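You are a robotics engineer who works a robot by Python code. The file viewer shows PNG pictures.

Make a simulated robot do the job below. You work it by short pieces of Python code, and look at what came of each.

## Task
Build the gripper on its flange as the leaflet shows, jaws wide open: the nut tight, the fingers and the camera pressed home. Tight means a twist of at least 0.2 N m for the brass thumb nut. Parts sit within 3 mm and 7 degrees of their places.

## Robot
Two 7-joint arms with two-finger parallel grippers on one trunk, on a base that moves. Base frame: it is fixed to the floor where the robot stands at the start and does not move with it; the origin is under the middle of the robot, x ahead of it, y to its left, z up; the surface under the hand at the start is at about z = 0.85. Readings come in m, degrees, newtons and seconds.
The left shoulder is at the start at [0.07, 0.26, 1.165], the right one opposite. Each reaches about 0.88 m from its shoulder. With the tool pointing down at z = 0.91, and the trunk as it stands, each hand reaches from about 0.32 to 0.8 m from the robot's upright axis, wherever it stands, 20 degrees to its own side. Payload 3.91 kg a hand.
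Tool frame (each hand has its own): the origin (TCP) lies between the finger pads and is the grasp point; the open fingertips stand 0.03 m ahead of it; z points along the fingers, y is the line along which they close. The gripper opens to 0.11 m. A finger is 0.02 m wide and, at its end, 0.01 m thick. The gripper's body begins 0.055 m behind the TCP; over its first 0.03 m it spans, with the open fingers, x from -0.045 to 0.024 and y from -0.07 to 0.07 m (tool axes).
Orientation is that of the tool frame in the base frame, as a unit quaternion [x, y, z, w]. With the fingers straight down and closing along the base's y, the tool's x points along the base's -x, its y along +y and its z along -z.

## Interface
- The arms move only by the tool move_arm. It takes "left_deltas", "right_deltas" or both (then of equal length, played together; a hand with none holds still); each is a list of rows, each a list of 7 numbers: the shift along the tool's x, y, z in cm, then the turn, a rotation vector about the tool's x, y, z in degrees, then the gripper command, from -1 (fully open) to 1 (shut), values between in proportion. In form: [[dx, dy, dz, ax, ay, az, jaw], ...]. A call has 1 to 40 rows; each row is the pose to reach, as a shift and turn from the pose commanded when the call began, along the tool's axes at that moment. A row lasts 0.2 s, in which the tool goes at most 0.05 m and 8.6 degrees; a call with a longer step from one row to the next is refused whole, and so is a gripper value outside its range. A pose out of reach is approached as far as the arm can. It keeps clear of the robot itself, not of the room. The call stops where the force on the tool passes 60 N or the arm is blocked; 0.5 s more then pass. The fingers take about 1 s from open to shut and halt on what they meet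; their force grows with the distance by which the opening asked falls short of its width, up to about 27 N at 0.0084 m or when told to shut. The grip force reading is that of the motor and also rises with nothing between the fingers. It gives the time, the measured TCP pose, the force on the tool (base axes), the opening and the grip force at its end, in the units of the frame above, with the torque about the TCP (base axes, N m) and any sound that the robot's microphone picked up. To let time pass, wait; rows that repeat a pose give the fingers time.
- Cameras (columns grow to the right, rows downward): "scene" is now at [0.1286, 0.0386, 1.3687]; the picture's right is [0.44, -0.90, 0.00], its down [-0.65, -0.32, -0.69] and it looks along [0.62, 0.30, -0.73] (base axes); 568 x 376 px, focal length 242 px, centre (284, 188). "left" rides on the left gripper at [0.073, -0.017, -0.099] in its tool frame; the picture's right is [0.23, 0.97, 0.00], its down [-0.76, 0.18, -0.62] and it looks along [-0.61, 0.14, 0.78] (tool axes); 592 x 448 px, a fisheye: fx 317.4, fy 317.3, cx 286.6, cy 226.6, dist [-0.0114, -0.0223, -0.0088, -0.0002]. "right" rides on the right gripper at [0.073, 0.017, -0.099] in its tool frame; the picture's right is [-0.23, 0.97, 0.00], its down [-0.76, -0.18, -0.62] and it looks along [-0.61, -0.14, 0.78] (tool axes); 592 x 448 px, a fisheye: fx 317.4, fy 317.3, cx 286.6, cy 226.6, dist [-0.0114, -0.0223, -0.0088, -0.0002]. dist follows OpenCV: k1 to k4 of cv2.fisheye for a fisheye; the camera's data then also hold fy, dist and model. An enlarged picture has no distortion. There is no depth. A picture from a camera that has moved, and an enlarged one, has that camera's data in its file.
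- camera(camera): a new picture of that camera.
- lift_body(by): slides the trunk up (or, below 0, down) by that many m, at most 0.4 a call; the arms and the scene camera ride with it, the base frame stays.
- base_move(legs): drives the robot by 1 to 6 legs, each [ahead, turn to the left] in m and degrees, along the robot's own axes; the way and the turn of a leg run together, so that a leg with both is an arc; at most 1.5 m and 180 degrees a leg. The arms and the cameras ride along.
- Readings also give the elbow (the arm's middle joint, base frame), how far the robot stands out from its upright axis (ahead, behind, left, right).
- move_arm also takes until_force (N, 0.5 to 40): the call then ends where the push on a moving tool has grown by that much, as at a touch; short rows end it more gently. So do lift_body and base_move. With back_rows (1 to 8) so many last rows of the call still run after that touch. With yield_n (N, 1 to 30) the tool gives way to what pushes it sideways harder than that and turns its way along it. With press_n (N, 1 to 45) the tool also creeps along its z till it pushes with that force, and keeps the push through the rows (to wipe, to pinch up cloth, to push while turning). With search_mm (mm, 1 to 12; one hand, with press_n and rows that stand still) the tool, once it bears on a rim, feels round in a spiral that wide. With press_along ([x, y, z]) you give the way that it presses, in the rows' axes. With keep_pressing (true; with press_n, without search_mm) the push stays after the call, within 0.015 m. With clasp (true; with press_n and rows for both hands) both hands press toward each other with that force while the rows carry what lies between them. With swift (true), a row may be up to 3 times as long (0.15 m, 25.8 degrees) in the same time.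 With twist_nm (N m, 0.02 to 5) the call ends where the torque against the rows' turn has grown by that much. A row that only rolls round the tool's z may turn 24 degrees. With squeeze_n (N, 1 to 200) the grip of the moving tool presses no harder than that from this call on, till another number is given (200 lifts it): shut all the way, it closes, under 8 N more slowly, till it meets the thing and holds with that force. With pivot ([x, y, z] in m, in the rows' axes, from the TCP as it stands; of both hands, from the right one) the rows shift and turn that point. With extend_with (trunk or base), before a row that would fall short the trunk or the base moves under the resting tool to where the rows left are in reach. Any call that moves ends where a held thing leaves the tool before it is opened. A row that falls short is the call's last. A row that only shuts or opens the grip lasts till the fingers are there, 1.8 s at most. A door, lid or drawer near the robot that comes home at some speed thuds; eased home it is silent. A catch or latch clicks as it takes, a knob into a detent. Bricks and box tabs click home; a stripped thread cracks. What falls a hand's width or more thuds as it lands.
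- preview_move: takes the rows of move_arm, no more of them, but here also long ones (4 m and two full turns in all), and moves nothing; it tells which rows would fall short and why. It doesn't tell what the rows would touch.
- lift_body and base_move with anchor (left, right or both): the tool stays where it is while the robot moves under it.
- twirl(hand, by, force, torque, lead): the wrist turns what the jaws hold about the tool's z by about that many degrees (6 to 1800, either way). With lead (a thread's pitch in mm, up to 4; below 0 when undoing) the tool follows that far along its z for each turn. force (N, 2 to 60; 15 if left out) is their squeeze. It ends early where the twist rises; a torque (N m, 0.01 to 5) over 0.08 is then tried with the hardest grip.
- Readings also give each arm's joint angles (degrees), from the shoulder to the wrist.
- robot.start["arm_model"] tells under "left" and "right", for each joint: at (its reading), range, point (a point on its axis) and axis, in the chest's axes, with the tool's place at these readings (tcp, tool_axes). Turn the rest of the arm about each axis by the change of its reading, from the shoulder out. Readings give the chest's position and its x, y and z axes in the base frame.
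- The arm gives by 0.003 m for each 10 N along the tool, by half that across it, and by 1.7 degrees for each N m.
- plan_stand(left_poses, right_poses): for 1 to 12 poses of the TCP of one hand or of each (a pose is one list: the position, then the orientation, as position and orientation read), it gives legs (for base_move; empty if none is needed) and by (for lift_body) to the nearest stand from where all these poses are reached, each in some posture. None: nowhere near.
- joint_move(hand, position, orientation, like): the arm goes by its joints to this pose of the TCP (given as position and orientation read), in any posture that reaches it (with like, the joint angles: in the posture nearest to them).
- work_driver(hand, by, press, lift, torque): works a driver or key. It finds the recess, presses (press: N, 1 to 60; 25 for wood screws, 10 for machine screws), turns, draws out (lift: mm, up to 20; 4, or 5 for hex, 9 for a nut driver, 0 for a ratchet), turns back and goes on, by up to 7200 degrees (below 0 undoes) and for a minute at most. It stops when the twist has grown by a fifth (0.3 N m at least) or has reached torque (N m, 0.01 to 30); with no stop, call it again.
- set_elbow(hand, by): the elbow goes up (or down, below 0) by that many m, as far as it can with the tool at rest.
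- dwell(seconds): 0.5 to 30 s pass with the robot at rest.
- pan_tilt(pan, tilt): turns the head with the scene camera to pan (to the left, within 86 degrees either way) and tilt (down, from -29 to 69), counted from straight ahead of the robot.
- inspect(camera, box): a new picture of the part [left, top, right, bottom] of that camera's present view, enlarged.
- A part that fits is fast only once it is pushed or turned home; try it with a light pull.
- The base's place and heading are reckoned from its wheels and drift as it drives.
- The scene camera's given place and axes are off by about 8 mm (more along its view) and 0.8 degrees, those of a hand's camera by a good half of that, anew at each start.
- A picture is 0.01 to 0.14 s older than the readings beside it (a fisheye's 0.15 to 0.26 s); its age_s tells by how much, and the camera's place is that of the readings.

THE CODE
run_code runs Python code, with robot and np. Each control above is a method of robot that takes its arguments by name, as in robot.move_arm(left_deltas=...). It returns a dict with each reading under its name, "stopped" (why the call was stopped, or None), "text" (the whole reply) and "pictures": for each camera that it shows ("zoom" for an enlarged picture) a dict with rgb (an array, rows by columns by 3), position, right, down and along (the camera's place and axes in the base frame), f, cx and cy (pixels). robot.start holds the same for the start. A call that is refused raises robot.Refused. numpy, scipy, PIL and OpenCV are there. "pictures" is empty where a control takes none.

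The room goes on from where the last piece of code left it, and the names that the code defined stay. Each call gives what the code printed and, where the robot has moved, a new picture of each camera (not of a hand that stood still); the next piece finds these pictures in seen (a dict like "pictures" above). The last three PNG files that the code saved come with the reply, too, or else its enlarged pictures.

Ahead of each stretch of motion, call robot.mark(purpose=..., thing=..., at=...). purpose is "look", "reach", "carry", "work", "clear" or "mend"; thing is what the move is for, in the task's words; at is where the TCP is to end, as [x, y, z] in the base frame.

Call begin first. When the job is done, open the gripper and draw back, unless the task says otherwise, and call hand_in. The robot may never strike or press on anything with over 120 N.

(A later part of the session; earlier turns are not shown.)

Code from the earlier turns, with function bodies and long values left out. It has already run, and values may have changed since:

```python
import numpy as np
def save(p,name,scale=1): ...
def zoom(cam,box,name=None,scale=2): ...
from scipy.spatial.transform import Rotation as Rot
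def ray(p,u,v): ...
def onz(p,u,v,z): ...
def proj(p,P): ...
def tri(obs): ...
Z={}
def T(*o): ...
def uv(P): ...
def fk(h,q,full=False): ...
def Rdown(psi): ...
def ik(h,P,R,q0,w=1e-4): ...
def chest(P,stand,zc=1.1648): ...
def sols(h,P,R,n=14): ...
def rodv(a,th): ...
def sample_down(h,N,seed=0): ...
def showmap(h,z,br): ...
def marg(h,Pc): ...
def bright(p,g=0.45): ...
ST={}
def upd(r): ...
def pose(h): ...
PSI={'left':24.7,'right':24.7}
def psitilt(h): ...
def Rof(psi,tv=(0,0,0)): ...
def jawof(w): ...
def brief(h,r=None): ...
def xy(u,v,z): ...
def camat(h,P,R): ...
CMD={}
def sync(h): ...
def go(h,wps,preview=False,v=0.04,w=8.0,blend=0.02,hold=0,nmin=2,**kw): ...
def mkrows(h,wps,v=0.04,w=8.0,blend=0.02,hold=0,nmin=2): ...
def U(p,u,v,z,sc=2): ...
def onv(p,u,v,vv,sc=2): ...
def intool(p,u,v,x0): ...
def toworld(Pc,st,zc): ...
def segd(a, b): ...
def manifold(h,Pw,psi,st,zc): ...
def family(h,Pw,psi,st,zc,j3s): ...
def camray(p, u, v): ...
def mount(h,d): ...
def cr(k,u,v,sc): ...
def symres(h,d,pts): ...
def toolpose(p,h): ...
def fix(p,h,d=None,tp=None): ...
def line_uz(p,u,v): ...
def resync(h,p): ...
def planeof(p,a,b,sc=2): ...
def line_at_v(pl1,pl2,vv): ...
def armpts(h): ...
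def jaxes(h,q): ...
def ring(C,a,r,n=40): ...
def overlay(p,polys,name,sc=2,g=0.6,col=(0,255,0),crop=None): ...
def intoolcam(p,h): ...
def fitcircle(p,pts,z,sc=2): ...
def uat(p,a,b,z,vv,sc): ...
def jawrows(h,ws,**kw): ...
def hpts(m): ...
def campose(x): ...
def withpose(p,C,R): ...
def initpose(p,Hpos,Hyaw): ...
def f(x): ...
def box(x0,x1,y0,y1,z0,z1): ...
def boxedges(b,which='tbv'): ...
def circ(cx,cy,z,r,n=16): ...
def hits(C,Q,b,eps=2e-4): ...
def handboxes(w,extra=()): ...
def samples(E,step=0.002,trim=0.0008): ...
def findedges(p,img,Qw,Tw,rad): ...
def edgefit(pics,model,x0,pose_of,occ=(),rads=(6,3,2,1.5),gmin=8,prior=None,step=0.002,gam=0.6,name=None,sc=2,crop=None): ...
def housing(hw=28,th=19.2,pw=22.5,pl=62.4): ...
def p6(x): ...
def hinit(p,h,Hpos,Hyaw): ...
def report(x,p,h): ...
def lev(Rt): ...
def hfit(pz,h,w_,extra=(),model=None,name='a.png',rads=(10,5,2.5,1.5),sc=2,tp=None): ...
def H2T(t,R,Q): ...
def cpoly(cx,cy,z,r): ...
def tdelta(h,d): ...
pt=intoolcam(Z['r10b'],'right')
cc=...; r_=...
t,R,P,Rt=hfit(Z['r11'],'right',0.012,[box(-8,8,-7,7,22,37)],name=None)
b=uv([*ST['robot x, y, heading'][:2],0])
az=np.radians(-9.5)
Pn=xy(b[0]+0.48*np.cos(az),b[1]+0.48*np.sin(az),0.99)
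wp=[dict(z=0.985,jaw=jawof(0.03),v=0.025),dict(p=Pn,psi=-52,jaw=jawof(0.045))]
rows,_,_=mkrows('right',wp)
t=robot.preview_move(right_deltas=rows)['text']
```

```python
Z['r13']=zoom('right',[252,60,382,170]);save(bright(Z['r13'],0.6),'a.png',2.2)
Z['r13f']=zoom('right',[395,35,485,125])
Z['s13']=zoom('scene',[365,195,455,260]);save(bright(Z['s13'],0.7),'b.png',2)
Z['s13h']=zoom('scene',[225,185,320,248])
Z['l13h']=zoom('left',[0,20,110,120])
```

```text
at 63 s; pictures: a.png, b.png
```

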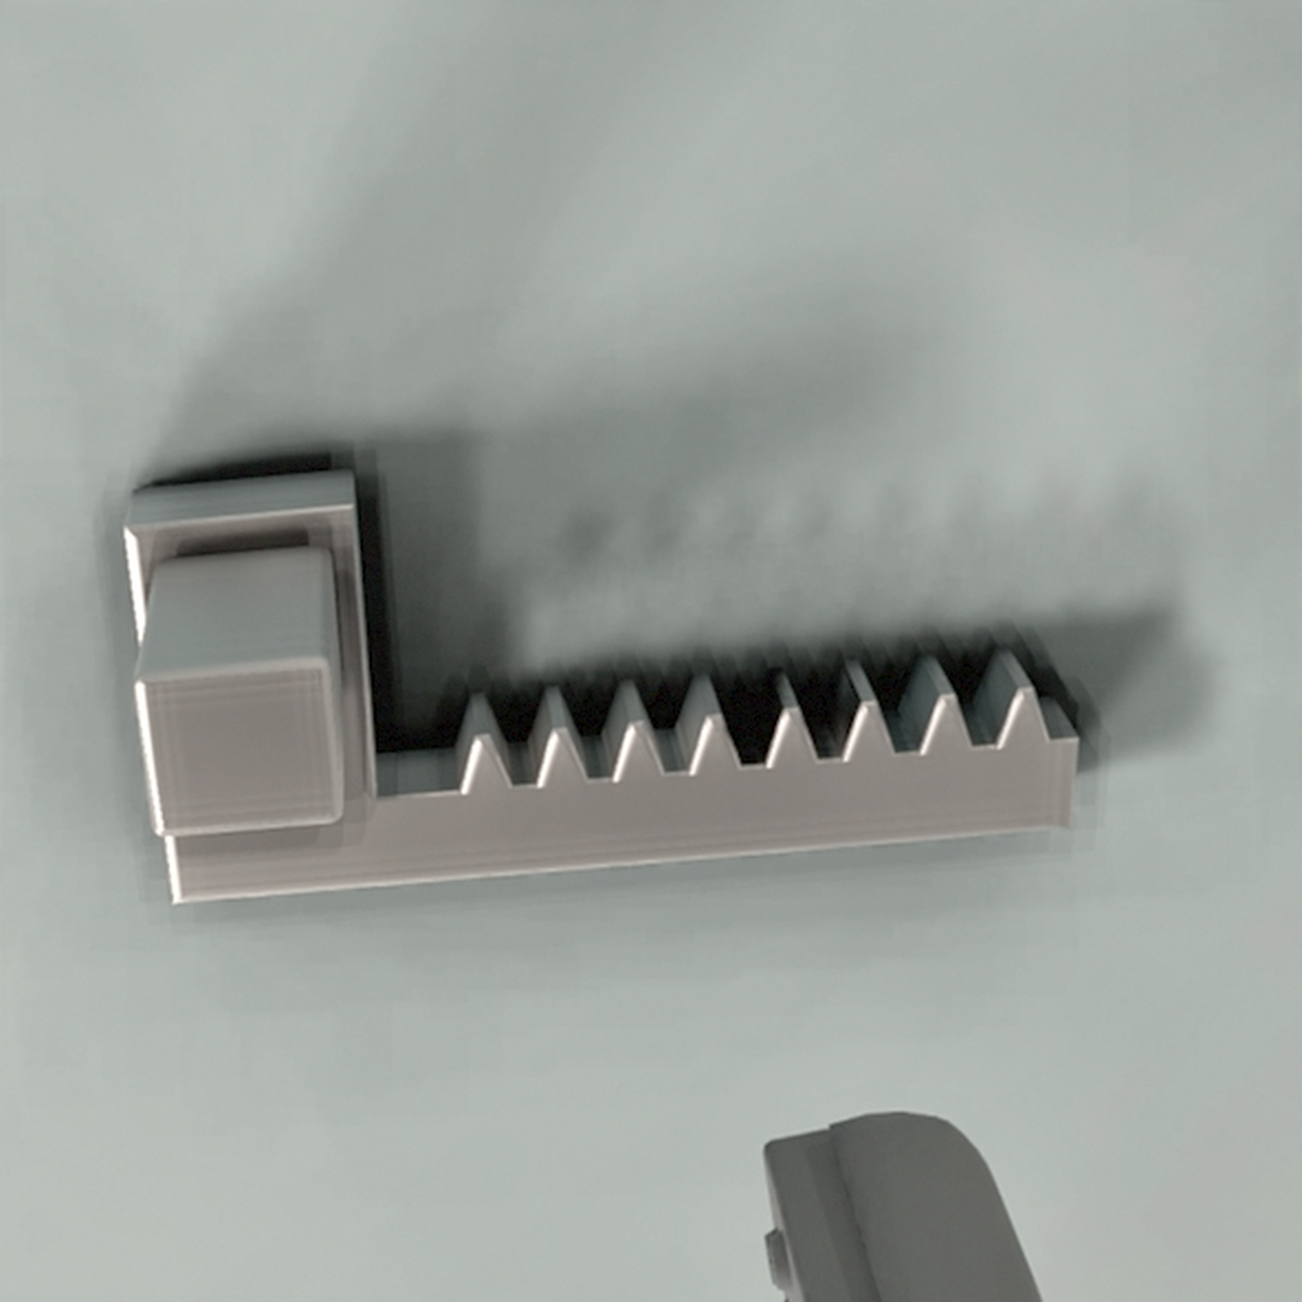

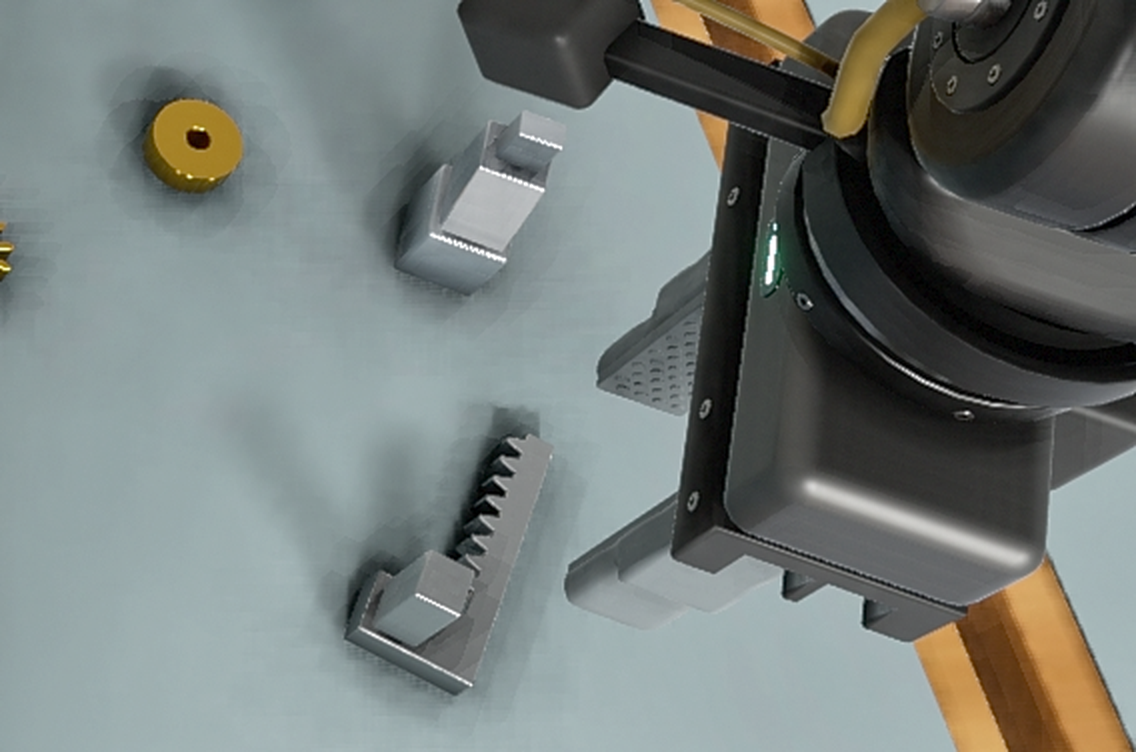

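```python
p=fix(Z['r13'],'right');sc=2.2
teeth=[(485,735),(562,728),(639,721),(716,714),(792,707),(869,701),(947,694),(1024,687)]
for z in (0.855,0.858,0.861):
    T_=np.array([onz(p,u/sc,v/sc,z) for u,v in teeth]);print(z,'pitch',np.linalg.norm(T_[-1]-T_[0])/7*1000)
zt=0.858
A_=onz(p,172/sc,904/sc,zt);B_=onz(p,1072/sc,826/sc,zt);ex=(B_-A_)/np.linalg.norm(B_-A_);ey=np.array([-ex[1],ex[0],0])
print('heading',np.degrees(np.arctan2(ex[1],ex[0])))
def loc(px,z): Q=onz(p,px[0]/sc,px[1]/sc,z)-A_;return np.round([Q@ex*1000,Q@ey*1000],2)
for n,px in dict(B=(1072,826),C=(1078,738),D=(375,798),E=(354,504),F=(124,526),t0=teeth[0],t7=teeth[7],root=(524,784)).items(): print(n,loc(px,zt))
for z in (0.846,0.848,0.850): print('bottom',z,loc((352,470),z),loc((134,490),z),'tooth',loc((1006,650),z))
for z in (0.878,0.882,0.886,0.890): print('post',z,[loc(q,z).tolist() for q in [(135,684),(328,657),(344,822),(157,838)]])
print('post foot',loc((160,562),zt),loc((332,547),zt))
ps=Z['s13']
print('scene: A',onz(ps,471/2,685/2,zt),A_,'post top',tri([(ps,441/2,584/2),(p,241/sc,750/sc)]))
```

```text
0.855 pitch 6.362846307448356
0.858 pitch 6.281292801597507
0.861 pitch 6.199739295746658
heading -13.150979895732739
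B [76.24 -0.  ]
C [76.19  7.37]
D [18.07  7.56]
E [18.33 30.82]
F [ 0.13 30.8 ]
t0 [27.53 11.96]
t7 [71.5  11.93]
root [30.54  7.63]
bottom 0.846 [18.13 30.36] [ 0.14 30.42] tooth [72.28 11.11]
bottom 0.848 [18.18 30.85] [ 0.33 30.91] tooth [71.88 11.77]
bottom 0.85 [18.22 31.34] [ 0.52 31.41] tooth [71.48 12.42]
post 0.878 [[1.42, 24.83], [15.92, 25.5], [16.0, 13.09], [1.53, 13.13]]
post 0.882 [[1.83, 26.07], [16.06, 26.73], [16.14, 14.56], [1.94, 14.59]]
post 0.886 [[2.25, 27.31], [16.2, 27.96], [16.28, 16.02], [2.36, 16.06]]
post 0.89 [[2.66, 28.55], [16.34, 29.19], [16.42, 17.49], [2.77, 17.52]]
post foot [ 2.61 27.86] [16.32 27.78]
scene: A [ 0.4568 -0.0048  0.858 ] [ 0.4535 -0.0055  0.858 ] post top (array([0.4682, 0.0157, 0.8899]), [np.float64(0.0007295933017905329), np.float64(0.0007295933017905726)])
at 63 s; pictures: none, as the robot has not moved
```

```python
def poly(pts,z): 
    Q=np.array([[*q,z] for q in pts])/1000.;return [Q[i:i+2] for i in range(len(Q)-1)]
def rackmodel(th=10.3,ph=28.3):
    E=poly([(67,-14.5),(67,-22),(-9.2,-22),(-9.2,8.8),(9,8.8),(9,-14.5),(16.2,-14.5)],0)+poly([(67,-14.5),(67,-22),(-9.2,-22),(-9.2,8.8),(9,8.8)],-th)
    for k in range(8):
        x=18.33+6.283*k;E+=poly([(x-2.2,-14.5),(x-0.6,-10)],0)+poly([(x+0.6,-10),(x+2.2,-14.5)],0)
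    post=box(-7,7,-6,6,0,ph);E+=boxedges(post,'tv')
    return E,[post,box(-9.2,9,-22,8.8,-th,0),box(9,67,-22,-14.5,-th,0)]
RACK=rackmodel()
def ofit(pz,h,w_,mdl,pos,yaw,extra=(),name='a.png',rads=(10,5,2.5,1.5),sc=2,z=None,step=0.001,occ2=(),gmin=8):
    # level object, first guess in the base frame; z given: height held (to 0.2 mm)
    P,Rt=toolpose(pz,h);p=intoolcam(pz,h);occ=[(np.zeros(3),np.eye(3),handboxes(w_,extra))]+list(occ2)
    pr=None if z is None else (lambda x:np.array([((P+Rt@x[:3])[2]-z)/0.00002]))
    x,sd,e,n=edgefit([p],lambda x:mdl,np.r_[Rt.T@(np.array(pos)-P),np.radians(yaw)],lev(Rt),occ,rads=rads,name=name,sc=sc,prior=pr,step=step,gmin=gmin)
    t,R=lev(Rt)(x);print('in tool mm',np.round(t*1000,2),'| base',np.round(P+Rt@t,4),'yaw %.2f'%np.degrees(x[3]),'sd',np.round(sd*1000,2),'e %.2f n %d'%(e,n))
    return P+Rt@t,np.degrees(x[3]),t,R
Pk,yk,_,_=ofit(Z['r13'],'right',0.0445,RACK,A_+0.0092*ex+0.022*ey,-13.15,name='a.png',sc=1.6,rads=(4,2.5,1.5))
resync('right',Z['r13'])
G_=np.r_[Pk[:2],Pk[2]+0.0283-0.016+0.03]
robot.mark(purpose='reach',thing='first rack',at=G_.round(3).tolist())
r=go('right',[dict(p=G_+[0,0,0.03],psi=yk-90,jaw=jawof(0.034),v=0.03),dict(p=G_,v=0.015)])
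Z['r14']=zoom('right',[190,90,480,290]);Pk2,yk2,t,R=ofit(Z['r14'],'right',0.034,RACK,Pk,yk,name='b.png',sc=2)
```

```text
in tool mm [ 11.65  -6.28 131.45] | base [0.4676 0.0139 0.8584] yaw -13.39 sd [0.04 0.02 0.11 0.58] e 0.37 n 343
cmd [   0.4676    0.0139    0.9007 -103.3904    0.        0.        0.    ] read-cmd mm [-0.3  0.8  1. ]
right p [0.4673 0.0147 0.9017] psi -103.24 tilt [-0.39  0.13] F [0.1, 0.2, 0.5] T [-0.02, -0.03, 0.03] w 0.0332 gf 0.1 q [65, 60, -121, 120, -46, -35, -92] t 64.6
   > right joints allow a turn about the tool's z of: [260.0, -80.0]
in tool mm [ 0.07  0.12 44.2 ] | base [0.468  0.0153 0.8554] yaw -13.28 sd [0.11 0.04 0.15 1.91] e 0.48 n 215
at 65 s; pictures: scene, right, a.png, b.png
```

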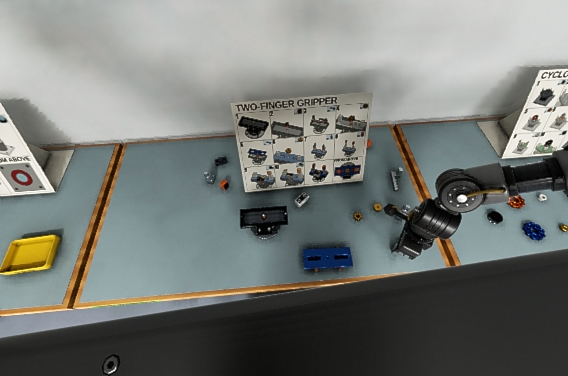

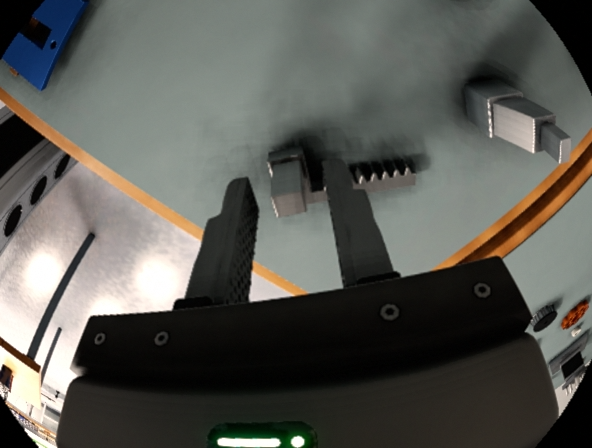

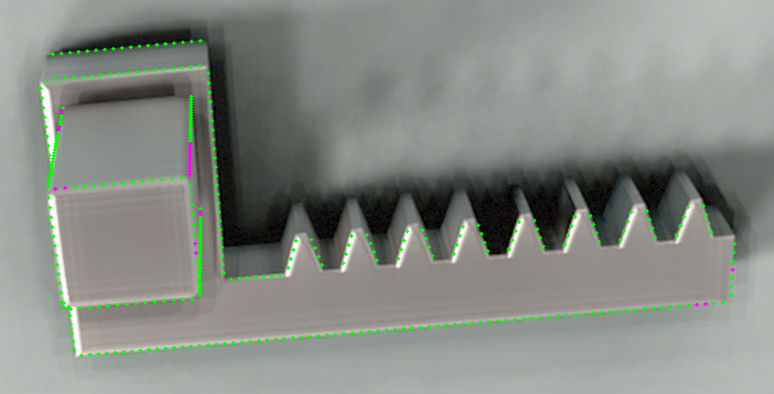

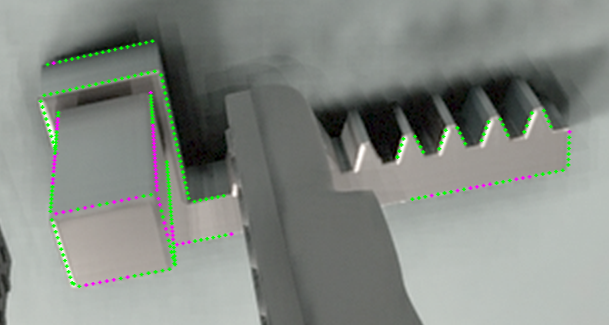

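```python
r=jawrows('right',[0.024,0.0],squeeze_n=200)
def wfit(p,mdl,pos,yaw,z=None,name=None,rads=(25,12,5,2.5,1.5),sc=2,occ=(),step=0.002,gmin=8):
    po=lambda x:(x[:3],Rot.from_euler('z',x[3]).as_matrix())
    pr=None if z is None else (lambda x:np.array([(x[2]-z)/0.00002]))
    x,sd,e,n=edgefit(p if isinstance(p,list) else [p],lambda x:mdl,np.r_[pos,np.radians(yaw)],po,occ,rads=rads,name=name,sc=sc,prior=pr,step=step,gmin=gmin)
    print('base',np.round(x[:3],4),'yaw %.2f'%np.degrees(x[3]),'sd',np.round(sd*1000,2),'e %.2f n %d'%(e,n));return x[:3],np.degrees(x[3])
HOUS=housing(28,19.0,22.5,62.6)
for k in ('l0h','l13h','s1h','s13h'):
    print(k,end=' ');wfit(Z[k],HOUS,[0.427,0.425,0.918],22,z=0.918,name={'l13h':'a.png','s13h':'b.png'}.get(k),sc=1.3)
Z['r15']=zoom('right',[210,110,450,270]);Pk2,yk2,t15,R15=ofit(Z['r15'],'right',0.0125,RACK,Pk2,yk2,name='c.png',sc=2,rads=(5,2.5,1.5))
```

```text
right p [0.4658 0.0145 0.8991] psi -103.24 tilt [-0.39  0.13] F [0.0, 0.7, -0.2] T [-0.04, 0.0, -0.03] w 0.0137 gf 26.7 q [65, 60, -121, 120, -46, -35, -92] t 65.5
   > right joints allow a turn about the tool's z of: [260.0, -80.0]
l0h base [0.4255 0.4347 0.918 ] yaw 22.72 sd [0.08 0.11 0.01 1.36] e 0.33 n 341
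l13h base [0.4249 0.4324 0.918 ] yaw 22.32 sd [0.09 0.13 0.01 1.63] e 0.34 n 340
s1h base [0.4253 0.4251 0.918 ] yaw 22.94 sd [0.04 0.05 0.01 1.09] e 0.39 n 319
s13h base [0.4262 0.4228 0.918 ] yaw 22.65 sd [0.04 0.05 0.01 0.94] e 0.39 n 356
in tool mm [-1.37  1.89 47.17] | base [0.4678 0.014  0.8519] yaw -12.88 sd [0.15 0.07 0.28 3.26] e 0.45 n 71
at 66 s; pictures: scene, right, a.png, b.png, c.png
```

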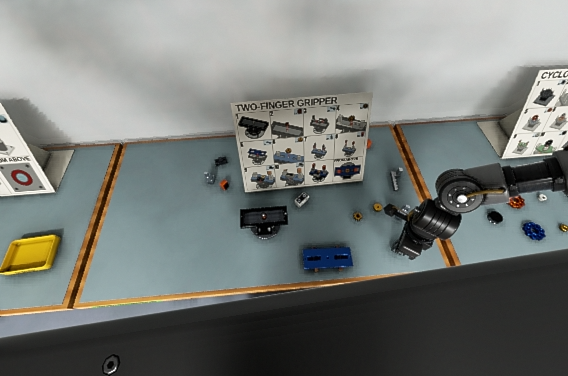

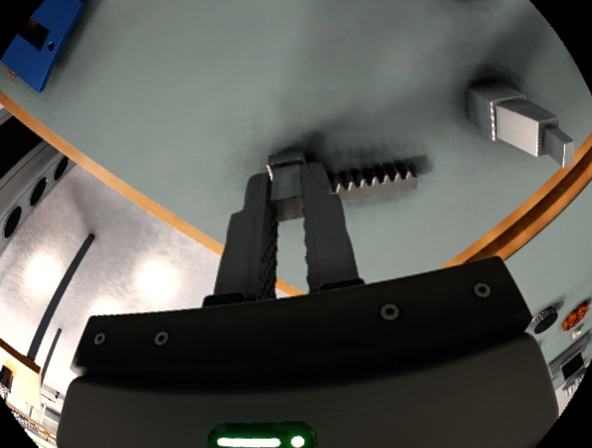

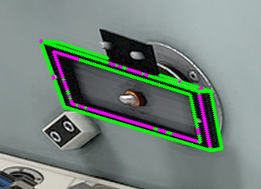

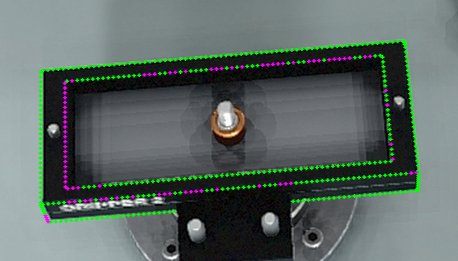

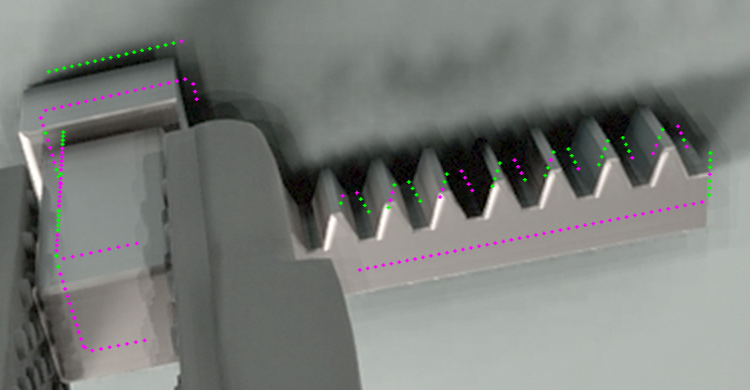

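```python
def infit(pz,h,w_,mdl,t0,R0,name='a.png',rads=(6,3,2,1.5),sc=2,step=0.001,srot=(0.004,0.004,0.03),st=(0.003,0.001,0.001),gmin=6,extra=()):
    p=intoolcam(pz,h);occ=[(np.zeros(3),np.eye(3),handboxes(w_,extra))]
    po=lambda x:(x[:3],Rot.from_rotvec(x[3:6]).as_matrix()@R0)
    pr=lambda x:np.r_[(x[:3]-t0)/np.array(st),x[3:6]/np.array(srot)]
    x,sd,e,n=edgefit([p],lambda x:mdl,np.r_[t0,0,0,0],po,occ,rads=rads,name=name,sc=sc,prior=pr,step=step,gmin=gmin)
    print('in tool mm',np.round(x[:3]*1000,2),'rot deg',np.round(np.degrees(x[3:6]),2),'sd',np.round(sd*1000,2),'e %.2f n %d'%(e,n));return po(x)
def Rin(rel): # object level, its yaw = psi + rel, seen from an upright tool
    return Rdown(0).T@Rot.from_euler('z',rel,degrees=True).as_matrix()
tk,Rk=infit(Z['r15'],'right',0.0137,RACK,np.array([0.0,0.0,0.0435]),Rin(90),name='c.png')
HB={'pos':np.array([0.427,0.4208,0.918]),'yaw':21.8}
def Hw(X,Y,Zz=0): return HB['pos']+Rot.from_euler('z',HB['yaw'],degrees=True).as_matrix()@np.array([X,Y,Zz])/1000.
def tiltsync(h):
    CMD[h][4:7]=psitilt(h)[1]
tiltsync('right')
Pt=Hw(1.5,51.5,10.3+43.5+10)
robot.mark(purpose='carry',thing='first rack into the pocket',at=Hw(0,53,43).round(3).tolist())
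wp=[dict(z=0.94,v=0.025),dict(p=xy(0.48,-0.08,1.0),psi=-118,tilt=(0,0,0)),dict(p=np.r_[Hw(0,35)[:2],1.005],psi=-157),dict(p=Pt,psi=HB['yaw']-180,v=0.025)]
rows,_,_=mkrows('right',wp);t=robot.preview_move(right_deltas=rows)['text'];print(t)
if 'every row is in reach' in t:
    r=go('right',wp)
    Z['r16']=zoom('right',[190,50,540,290]);save(bright(Z['r16'],0.5),'a.png',2.2)
```

```text
in tool mm [ 0.12 -0.3  40.14] rot deg [ 0.04  0.05 -0.01] sd [0.13 0.07 0.24 2.54 1.86 1.82] e 0.17 n 133
every row is in reach
cmd [   0.4093    0.4692    0.9818 -158.2       0.        0.        0.    ] read-cmd mm [1.5 0.3 4.5]
right p [0.4108 0.4695 0.9863] psi -158.21 tilt [ 0.4  -0.27] F [0.7, -0.3, -1.1] T [0.03, -0.02, 0.01] w 0.0137 gf 27.0 q [80, -11, -111, 83, -70, -8, 8] t 69.1
   > right joints allow a turn about the tool's z of: [170.0, -200.0]
at 69 s; pictures: scene, right, c.png, a.png
```

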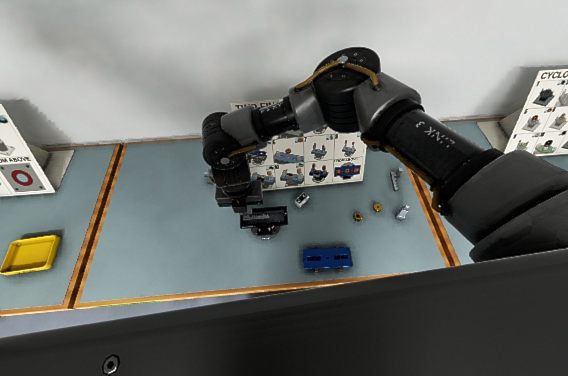

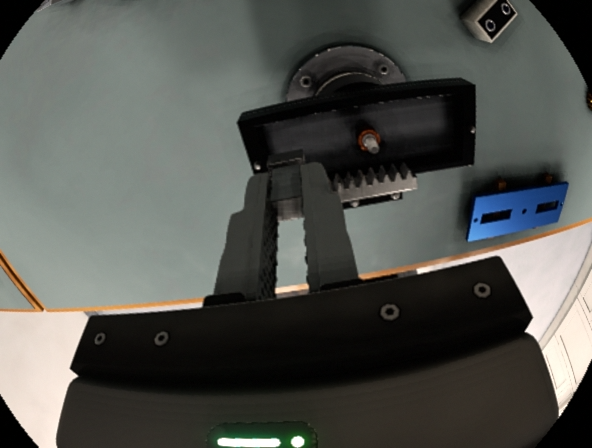

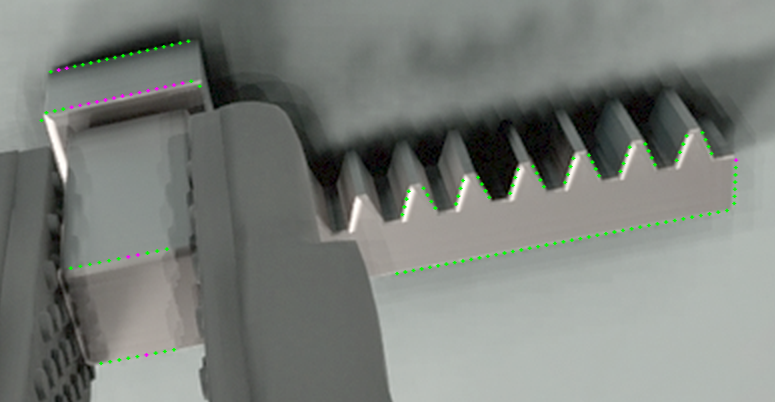

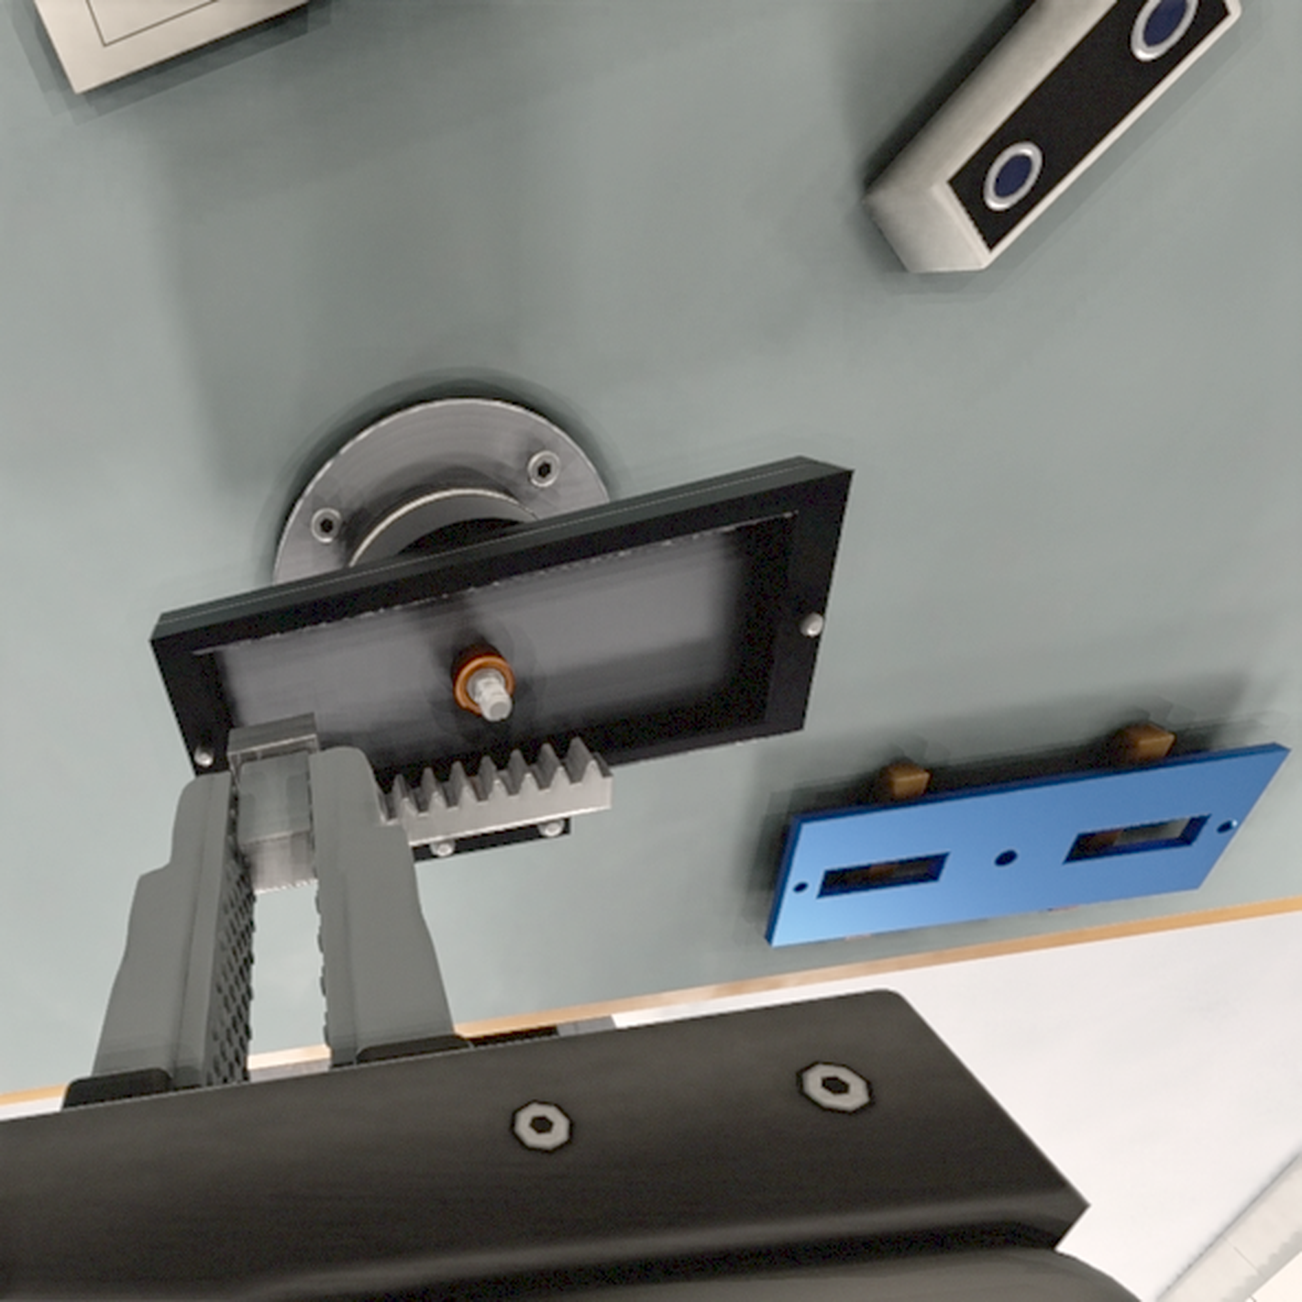

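```python
CMD['right'][4:7]=[0.39,-0.13,0]
def partboxes(mdl,t,R,pad=0.001):  # boxes of a held part, as boxes in the tool frame
    out=[]
    for b_ in mdl[1]:
        C=np.array([[b_[i][0],b_[j][1],b_[k][2]] for i in(0,1) for j in(0,1) for k in(0,1)])@R.T+t
        out.append(np.array([C.min(0)-pad,C.max(0)+pad]))
    return out
Z['r16k']=zoom('right',[240,120,440,260])
tk,Rk=infit(Z['r16k'],'right',0.0137,RACK,tk,Rin(90),name='c.png',rads=(3,2,1.5))
RB=partboxes((None,RACK[1]+[box(9,67,-22,-10,-10.3,0)]),tk,Rk)
t,R,P,Rt=hfit(Z['r16'],'right',0.0137,RB,name='a.png')
def rel(t,R,tk,Rk):
    print('part in housing mm',np.round(R.T@(tk-t)*1000,2),'rpy',np.round(Rot.from_matrix(R.T@Rk).as_euler('xyz',degrees=True),2));return R.T@(tk-t),Rot.from_matrix(R.T@Rk).as_euler('xyz',degrees=True)
rel(t,R,tk,Rk)
```

```text
in tool mm [-0.01 -0.13 40.52] rot deg [0.31 0.09 0.2 ] sd [0.16 0.08 0.33 5.36 1.78 2.56] e 0.17 n 152
tool in housing mm [-0.61 50.03 59.63] | housing [0.4306 0.4239 0.9249] yaw 21.76 sd [0.05 0.06 0.11 0.73] e 0.39 n 224
part in housing mm [-0.38 50.44 19.11] rpy [  0.43   0.71 -90.26]
at 69 s; pictures: c.png, a.png
```

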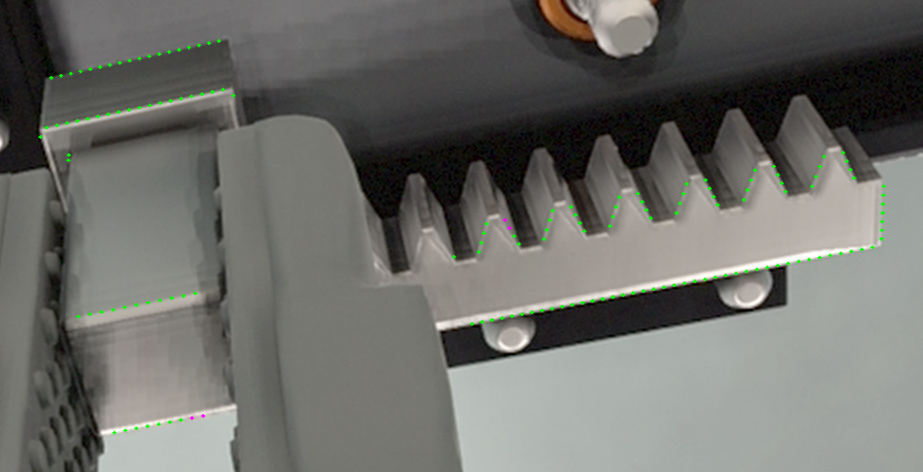

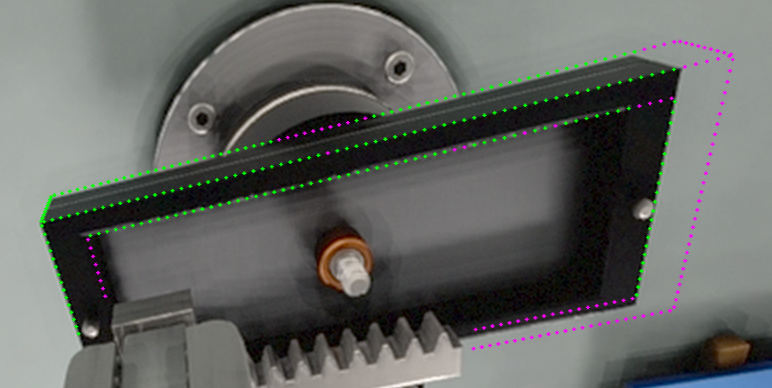

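```python
HOUT=(boxedges(box(-28,28,-72,72,-19,0)),HOUS[1])
def hfit(pz,h,w_,extra=(),model=None,outer=None,name='a.png',rads=(3,2,1.5),sc=2,keep=True,r0=(16,10,5)):
    P,Rt=toolpose(pz,h);p=intoolcam(pz,h);occ=[(np.zeros(3),np.eye(3),handboxes(w_,extra))]
    mdl=model or HOUS;out=outer or (HOUT if model is None else model)
    x=np.r_[Rt.T@(HB['pos']-P),np.radians(HB['yaw'])]
    pr=lambda x:np.array([((P+Rt@x[:3])[2]-HB['pos'][2])/0.0001,(x[3]-np.radians(HB['yaw']))/0.002])
    x,sd,e,n=edgefit([p],lambda x:out,x,lev(Rt),occ,rads=r0,prior=pr,gmin=25)
    x,sd,e,n=edgefit([p],lambda x:mdl,x,lev(Rt),occ,rads=rads,name=name,sc=sc)
    t,R=lev(Rt)(x);print('tool in housing mm',np.round(-R.T@t*1000,2),'| housing',np.round(P+Rt@t,4),'yaw %.2f'%np.degrees(x[3]),'sd',np.round(sd*1000,2),'e %.2f n %d'%(e,n))
    HLOG.append((h,P+Rt@t,np.degrees(x[3]),CMD[h][3]))
    return t,R,P,Rt
HLOG=[]
t,R,P,Rt=hfit(Z['r16'],'right',0.0137,RB,name='a.png')
o,a=rel(t,R,tk,Rk)
```

```text
tool in housing mm [ 2.81 47.21 70.81] | housing [0.4264 0.4253 0.9138] yaw 21.77 sd [0.05 0.06 0.1  0.7 ] e 0.27 n 292
part in housing mm [ 3.04 47.62 30.29] rpy [  0.43   0.71 -90.27]
at 69 s; pictures: a.png
```

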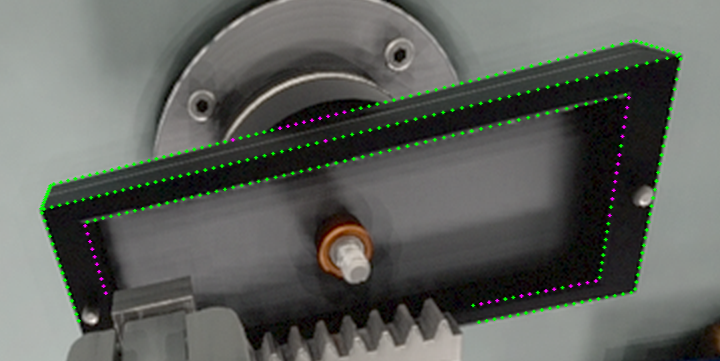

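```python
def hfit6(pz,h,w_,t,R,extra=(),model=None,name=None,sc=2):
    P,Rt=toolpose(pz,h);p=intoolcam(pz,h);occ=[(np.zeros(3),np.eye(3),handboxes(w_,extra))]
    po=lambda x:(x[:3],Rot.from_rotvec(x[3:6]).as_matrix()@R)
    x,sd,e,n=edgefit([p],lambda x:(model or HOUS),np.r_[t,0,0,0],po,occ,rads=(2.5,2,1.5),name=name,sc=sc)
    t2,R2=po(x);print('6dof: tool in housing',np.round(-R2.T@t2*1000,2),'rot in tool deg',np.round(np.degrees(x[3:]),2),'sd',np.round(np.degrees(sd[3:]),2),'z %.4f e %.2f'%((P+Rt@t2)[2],e));return t2,R2
hfit6(Z['r16'],'right',0.0137,t,R,RB)
keep=dict(HB);HB={'pos':np.array([0.4288,0.4192,0.918]),'yaw':21.2}
for k,w_ in (('r9',0.012),('r10',0.012),('r11',0.012),('r12',0.045)):
    ex_=[box(-8,8,-7,7,22,37)] if w_<0.02 else []
    a_=hfit(Z[k],'right',w_,ex_,name=None);hfit6(Z[k],'right',w_,a_[0],a_[1],ex_)
HB=keep
```

```text
6dof: tool in housing [ 1.17 48.67 69.51] rot in tool deg [ 0.91 -1.07  0.27] sd [0.58 0.14 0.16] z 0.9143 e 0.17
tool in housing mm [ 1.52 -2.11 56.89] | housing [0.4288 0.4192 0.918 ] yaw 21.09 sd [0.04 0.03 0.07 0.63] e 0.35 n 315
6dof: tool in housing [ 0.57 -1.62 57.28] rot in tool deg [ 0.31 -1.1   0.12] sd [0.17 0.11 0.06] z 0.9176 e 0.18
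tool in housing mm [ 1.93  1.03 34.59] | housing [0.4274 0.4187 0.9189] yaw 21.39 sd [0.05 0.03 0.06 0.76] e 0.36 n 324
6dof: tool in housing [ 1.25  1.88 34.88] rot in tool deg [ 0.67 -1.2   0.3 ] sd [0.18 0.11 0.07] z 0.9186 e 0.17
tool in housing mm [ 1.3   0.1  23.24] | housing [0.429  0.4199 0.9182] yaw 21.31 sd [0.04 0.03 0.05 0.65] e 0.33 n 324
6dof: tool in housing [ 0.8   0.73 23.5 ] rot in tool deg [ 0.55 -1.13  0.21] sd [0.15 0.11 0.06] z 0.9179 e 0.17
tool in housing mm [ 57.19 -96.62  72.41] | housing [0.4285 0.4191 0.9163] yaw 21.30 sd [0.07 0.05 0.13 0.51] e 0.20 n 305
6dof: tool in housing [ 56.74 -96.71  72.71] rot in tool deg [ 0.33  0.04 -0.01] sd [0.15 0.18 0.05] z 0.9162 e 0.19
at 69 s; pictures: none, as the robot has not moved
```

```python
HB={'pos':np.array([0.4264,0.4253,0.9145]),'yaw':21.77}
def Hd(d): return Rot.from_euler('z',HB['yaw'],degrees=True).as_matrix()@np.array(d)/1000.
d=np.array([1.0,51.7,1.0])-o*1000
r=go('right',[dict(dp=Hd([d[0],d[1],-14]),psi=CMD['right'][3]+0.27,tilt=(0,0,0),v=0.005),dict(dp=Hd([0,0,d[2]+14]),v=0.003)],blend=0,until_force=4)
Z['r17']=zoom('right',[190,60,560,300])
t,R,P,Rt=hfit(Z['r17'],'right',0.0137,RB,name='a.png');o,a=rel(t,R,tk,Rk)
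Z['r17k']=zoom('right',[225,120,440,260]);save(bright(Z['r17k'],0.45),'b.png',2)
```

```text
[synced] stopped: stopped in row 5 (right hand): the force on the tool changed by as much as was asked; the commanded pose now lies on the row's line, as far along as the tool got
right p [0.4069 0.4731 0.9701] psi -158.32 tilt [-0.25  0.07] F [-0.9, 0.1, -1.2] T [0.03, -0.02, 0.03] w 0.0137 gf 26.7 q [80, -12, -113, 80, -68, -6, 8] t 70.7
   > right joints allow a turn about the tool's z of: [170.0, -190.0]
   > stopped in row 5 (right hand): the force on the tool changed by as much as was asked; the commanded pose now lies on the row's line, as far along as the tool got
tool in housing mm [ 0.36 54.25 52.49] | housing [0.426  0.4232 0.9157] yaw 21.90 sd [0.05 0.07 0.1  0.88] e 0.27 n 272
part in housing mm [ 0.23 54.2  11.97] rpy [ -0.08   0.05 -90.43]
at 71 s; pictures: scene, right, a.png, b.png
```

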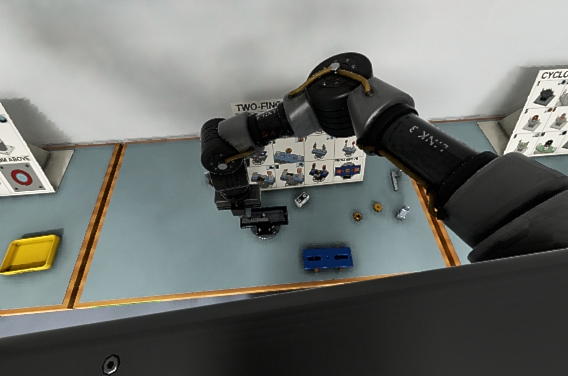

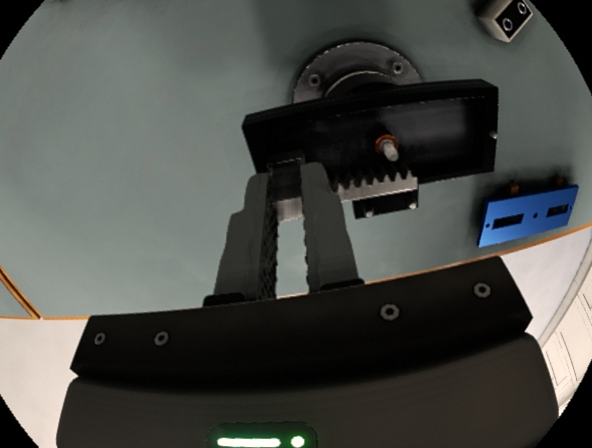

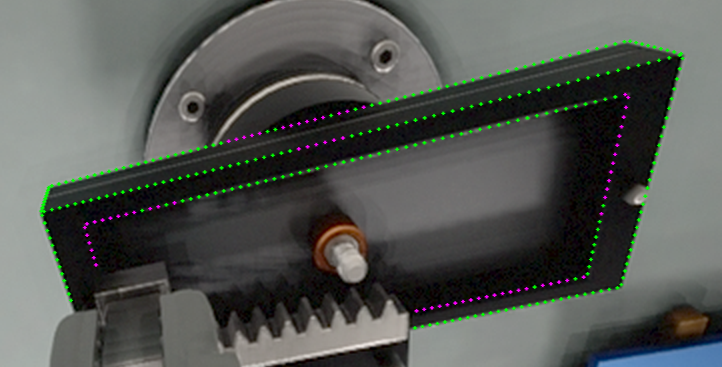

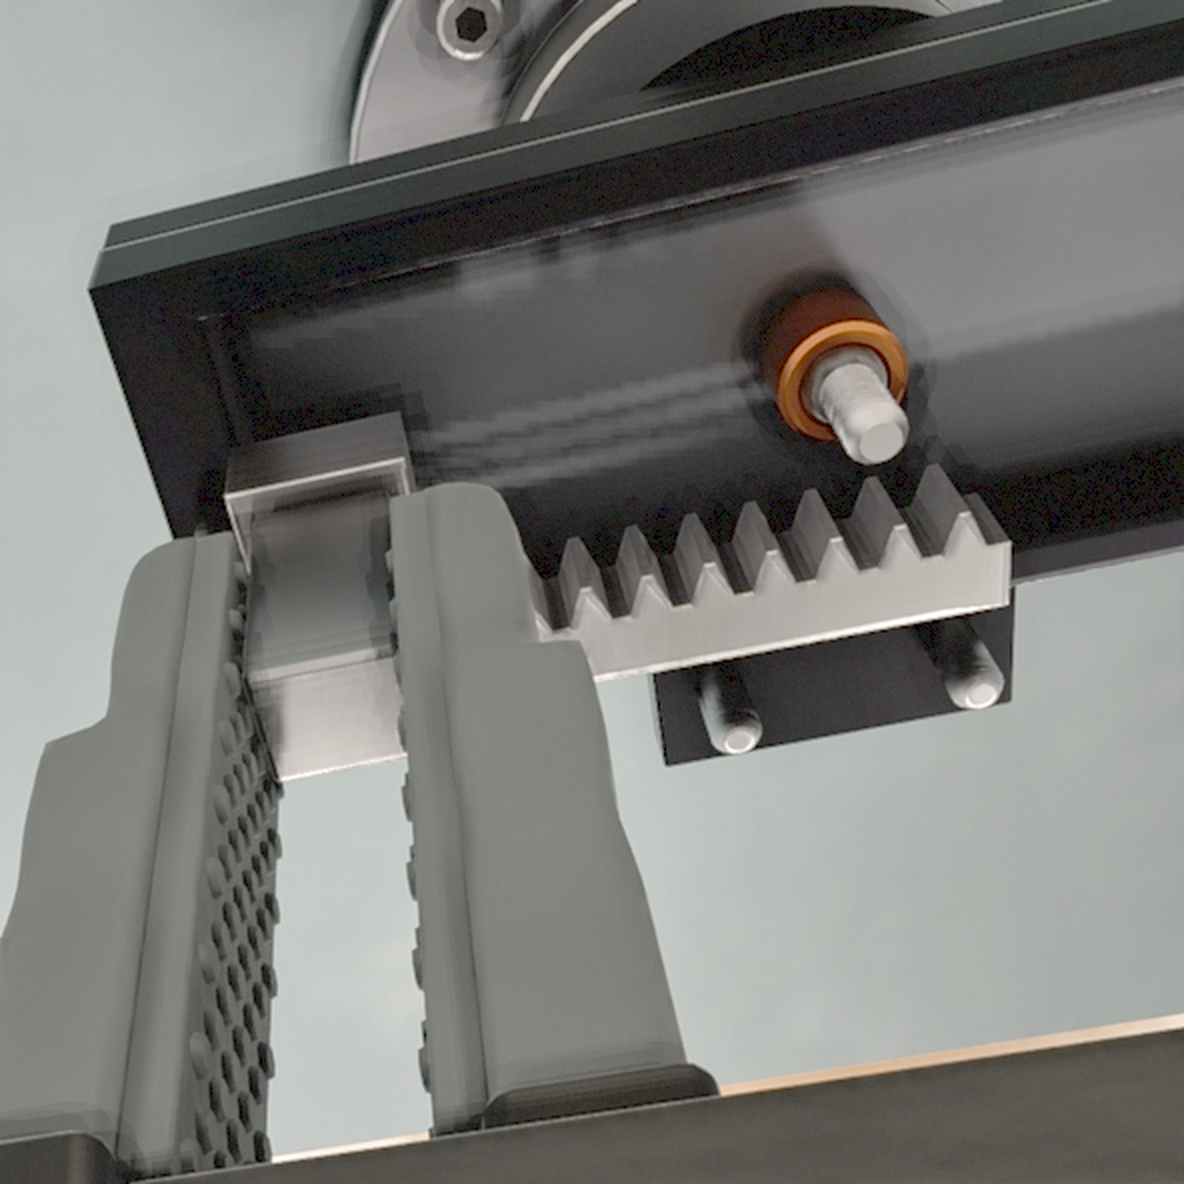

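```python
CMD['right'][4:7]=0
def look(key,h,w_,ex_,tk,Rk,boxpx,model=None,name='a.png',sc=1.6,outer=None):
    Z[key]=zoom(h,boxpx);t,R,P,Rt=hfit(Z[key],h,w_,ex_,model=model,outer=outer,name=name,sc=sc)
    print('   tilt by camera',np.round(np.degrees([Rt[1,2],-Rt[0,2]]),2))
    return (*rel(t,R,tk,Rk),t,R)
robot.mark(purpose='carry',thing='first rack into the pocket',at=Hw(0,53,40).round(3).tolist())
r=go('right',[dict(dp=Hd([0.8,-2.6,0]),psi=CMD['right'][3]+0.4,v=0.0015)],blend=0)
o,a,t,R=look('r18','right',0.0137,RB,tk,Rk,[190,60,560,300],name=None)
```

```text
cmd [   0.4086    0.471     0.9701 -157.9242    0.        0.        0.    ] read-cmd mm [-1.5 -0.8  0.1]
right p [0.4071 0.4702 0.9702] psi -157.85 tilt [-0.13  0.09] F [0.3, 0.7, -1.8] T [-0.01, -0.03, 0.01] w 0.0137 gf 26.9 q [80, -12, -113, 81, -68, -7, 7] t 71.5
   > right joints allow a turn about the tool's z of: [170.0, -190.0]
tool in housing mm [-0.15 52.93 52.62] | housing [0.4269 0.4215 0.9176] yaw 21.96 sd [0.05 0.06 0.1  0.86] e 0.29 n 284
   tilt by camera [-0.24  0.06]
part in housing mm [-0.27 52.92 12.09] rpy [ -0.06   0.11 -89.96]
at 71 s; pictures: scene, 146_zoom.png
```

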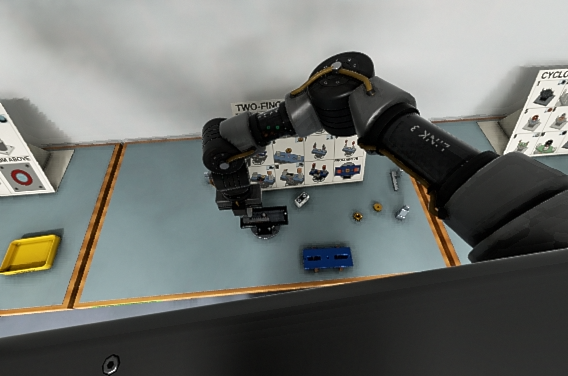

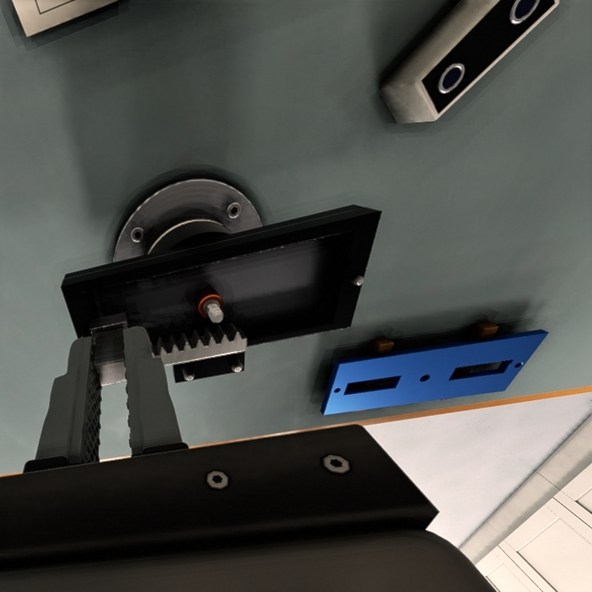

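```python
import os,glob
def zoom(cam,box,name=None,scale=2):
    p=robot.inspect(camera=cam,box=[int(b) for b in box])['pictures']['zoom']
    if name: save(p,name,scale)
    return p
r=go('right',[dict(dp=Hd([0.9,-0.8,-0.3]),v=0.0012),dict(dp=Hd([0,0,-12.5]),v=0.002)],blend=0,until_force=4)
o,a,t,R=look('r19','right',0.0137,RB,tk,Rk,[190,60,560,300],name='a.png',sc=2)
```

```text
cmd [   0.4097    0.4706    0.9573 -157.9242    0.        0.        0.    ] read-cmd mm [-1.4 -1.1  0.6]
right p [0.4083 0.4695 0.9579] psi -157.85 tilt [-0.25  0.07] F [-0.4, -0.5, -1.7] T [0.01, 0.01, -0.01] w 0.0137 gf 27.2 q [78, -12, -114, 80, -67, -7, 6] t 73.3
   > right joints allow a turn about the tool's z of: [170.0, -190.0]
tool in housing mm [ 0.44 50.64 41.61] | housing [0.4278 0.4224 0.9161] yaw 21.95 sd [0.06 0.08 0.11 0.86] e 0.33 n 296
   tilt by camera [-0.23  0.03]
part in housing mm [ 0.34 50.63  1.08] rpy [ -0.03   0.11 -89.96]
at 73 s; pictures: scene, right, a.png
```

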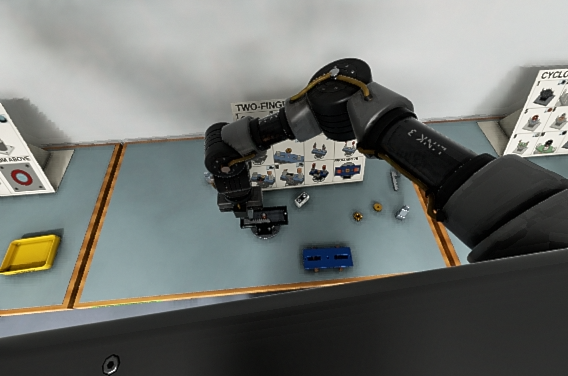

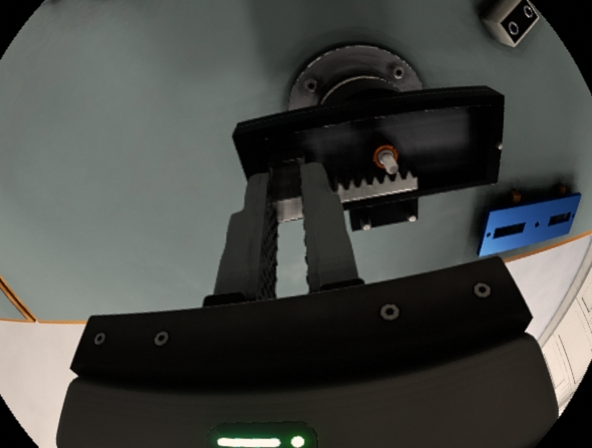

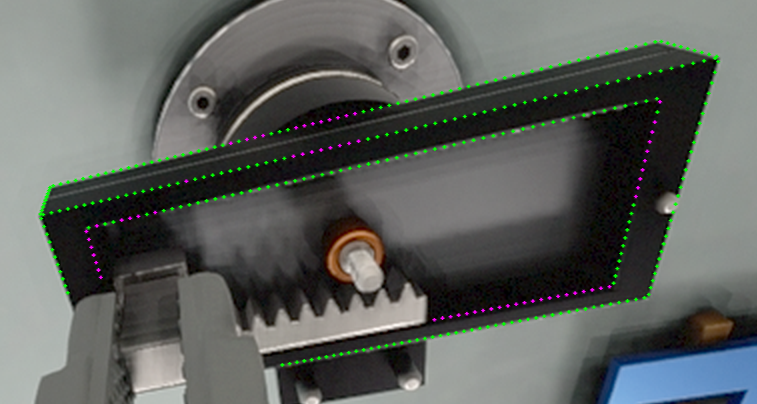

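```python
r=go('right',[dict(dp=Hd([-1.3,3.8,-0.6]),v=0.0012)],blend=0,hold=2)
o,a,t,R=look('r20','right',0.0137,RB,tk,Rk,[190,60,560,300],name='a.png',sc=2)
```

```text
cmd [   0.4071    0.4736    0.9567 -157.9242    0.        0.        0.    ] read-cmd mm [ 0.4 -1.4  1.9]
right p [0.4075 0.4722 0.9586] psi -157.85 tilt [-0.25  0.07] F [1.6, -1.5, 0.7] T [-0.08, 0.02, 0.0] w 0.0137 gf 26.9 q [78, -13, -114, 79, -67, -7, 6] t 74.6
   > right joints allow a turn about the tool's z of: [170.0, -190.0]
tool in housing mm [ 0.21 53.32 40.23] | housing [0.426 0.423 0.916] yaw 22.00 sd [0.05 0.06 0.08 0.82] e 0.39 n 296
   tilt by camera [-0.24  0.05]
part in housing mm [ 0.09 53.31 -0.29] rpy [ -0.05   0.11 -90.05]
at 75 s; pictures: scene, a.png
```

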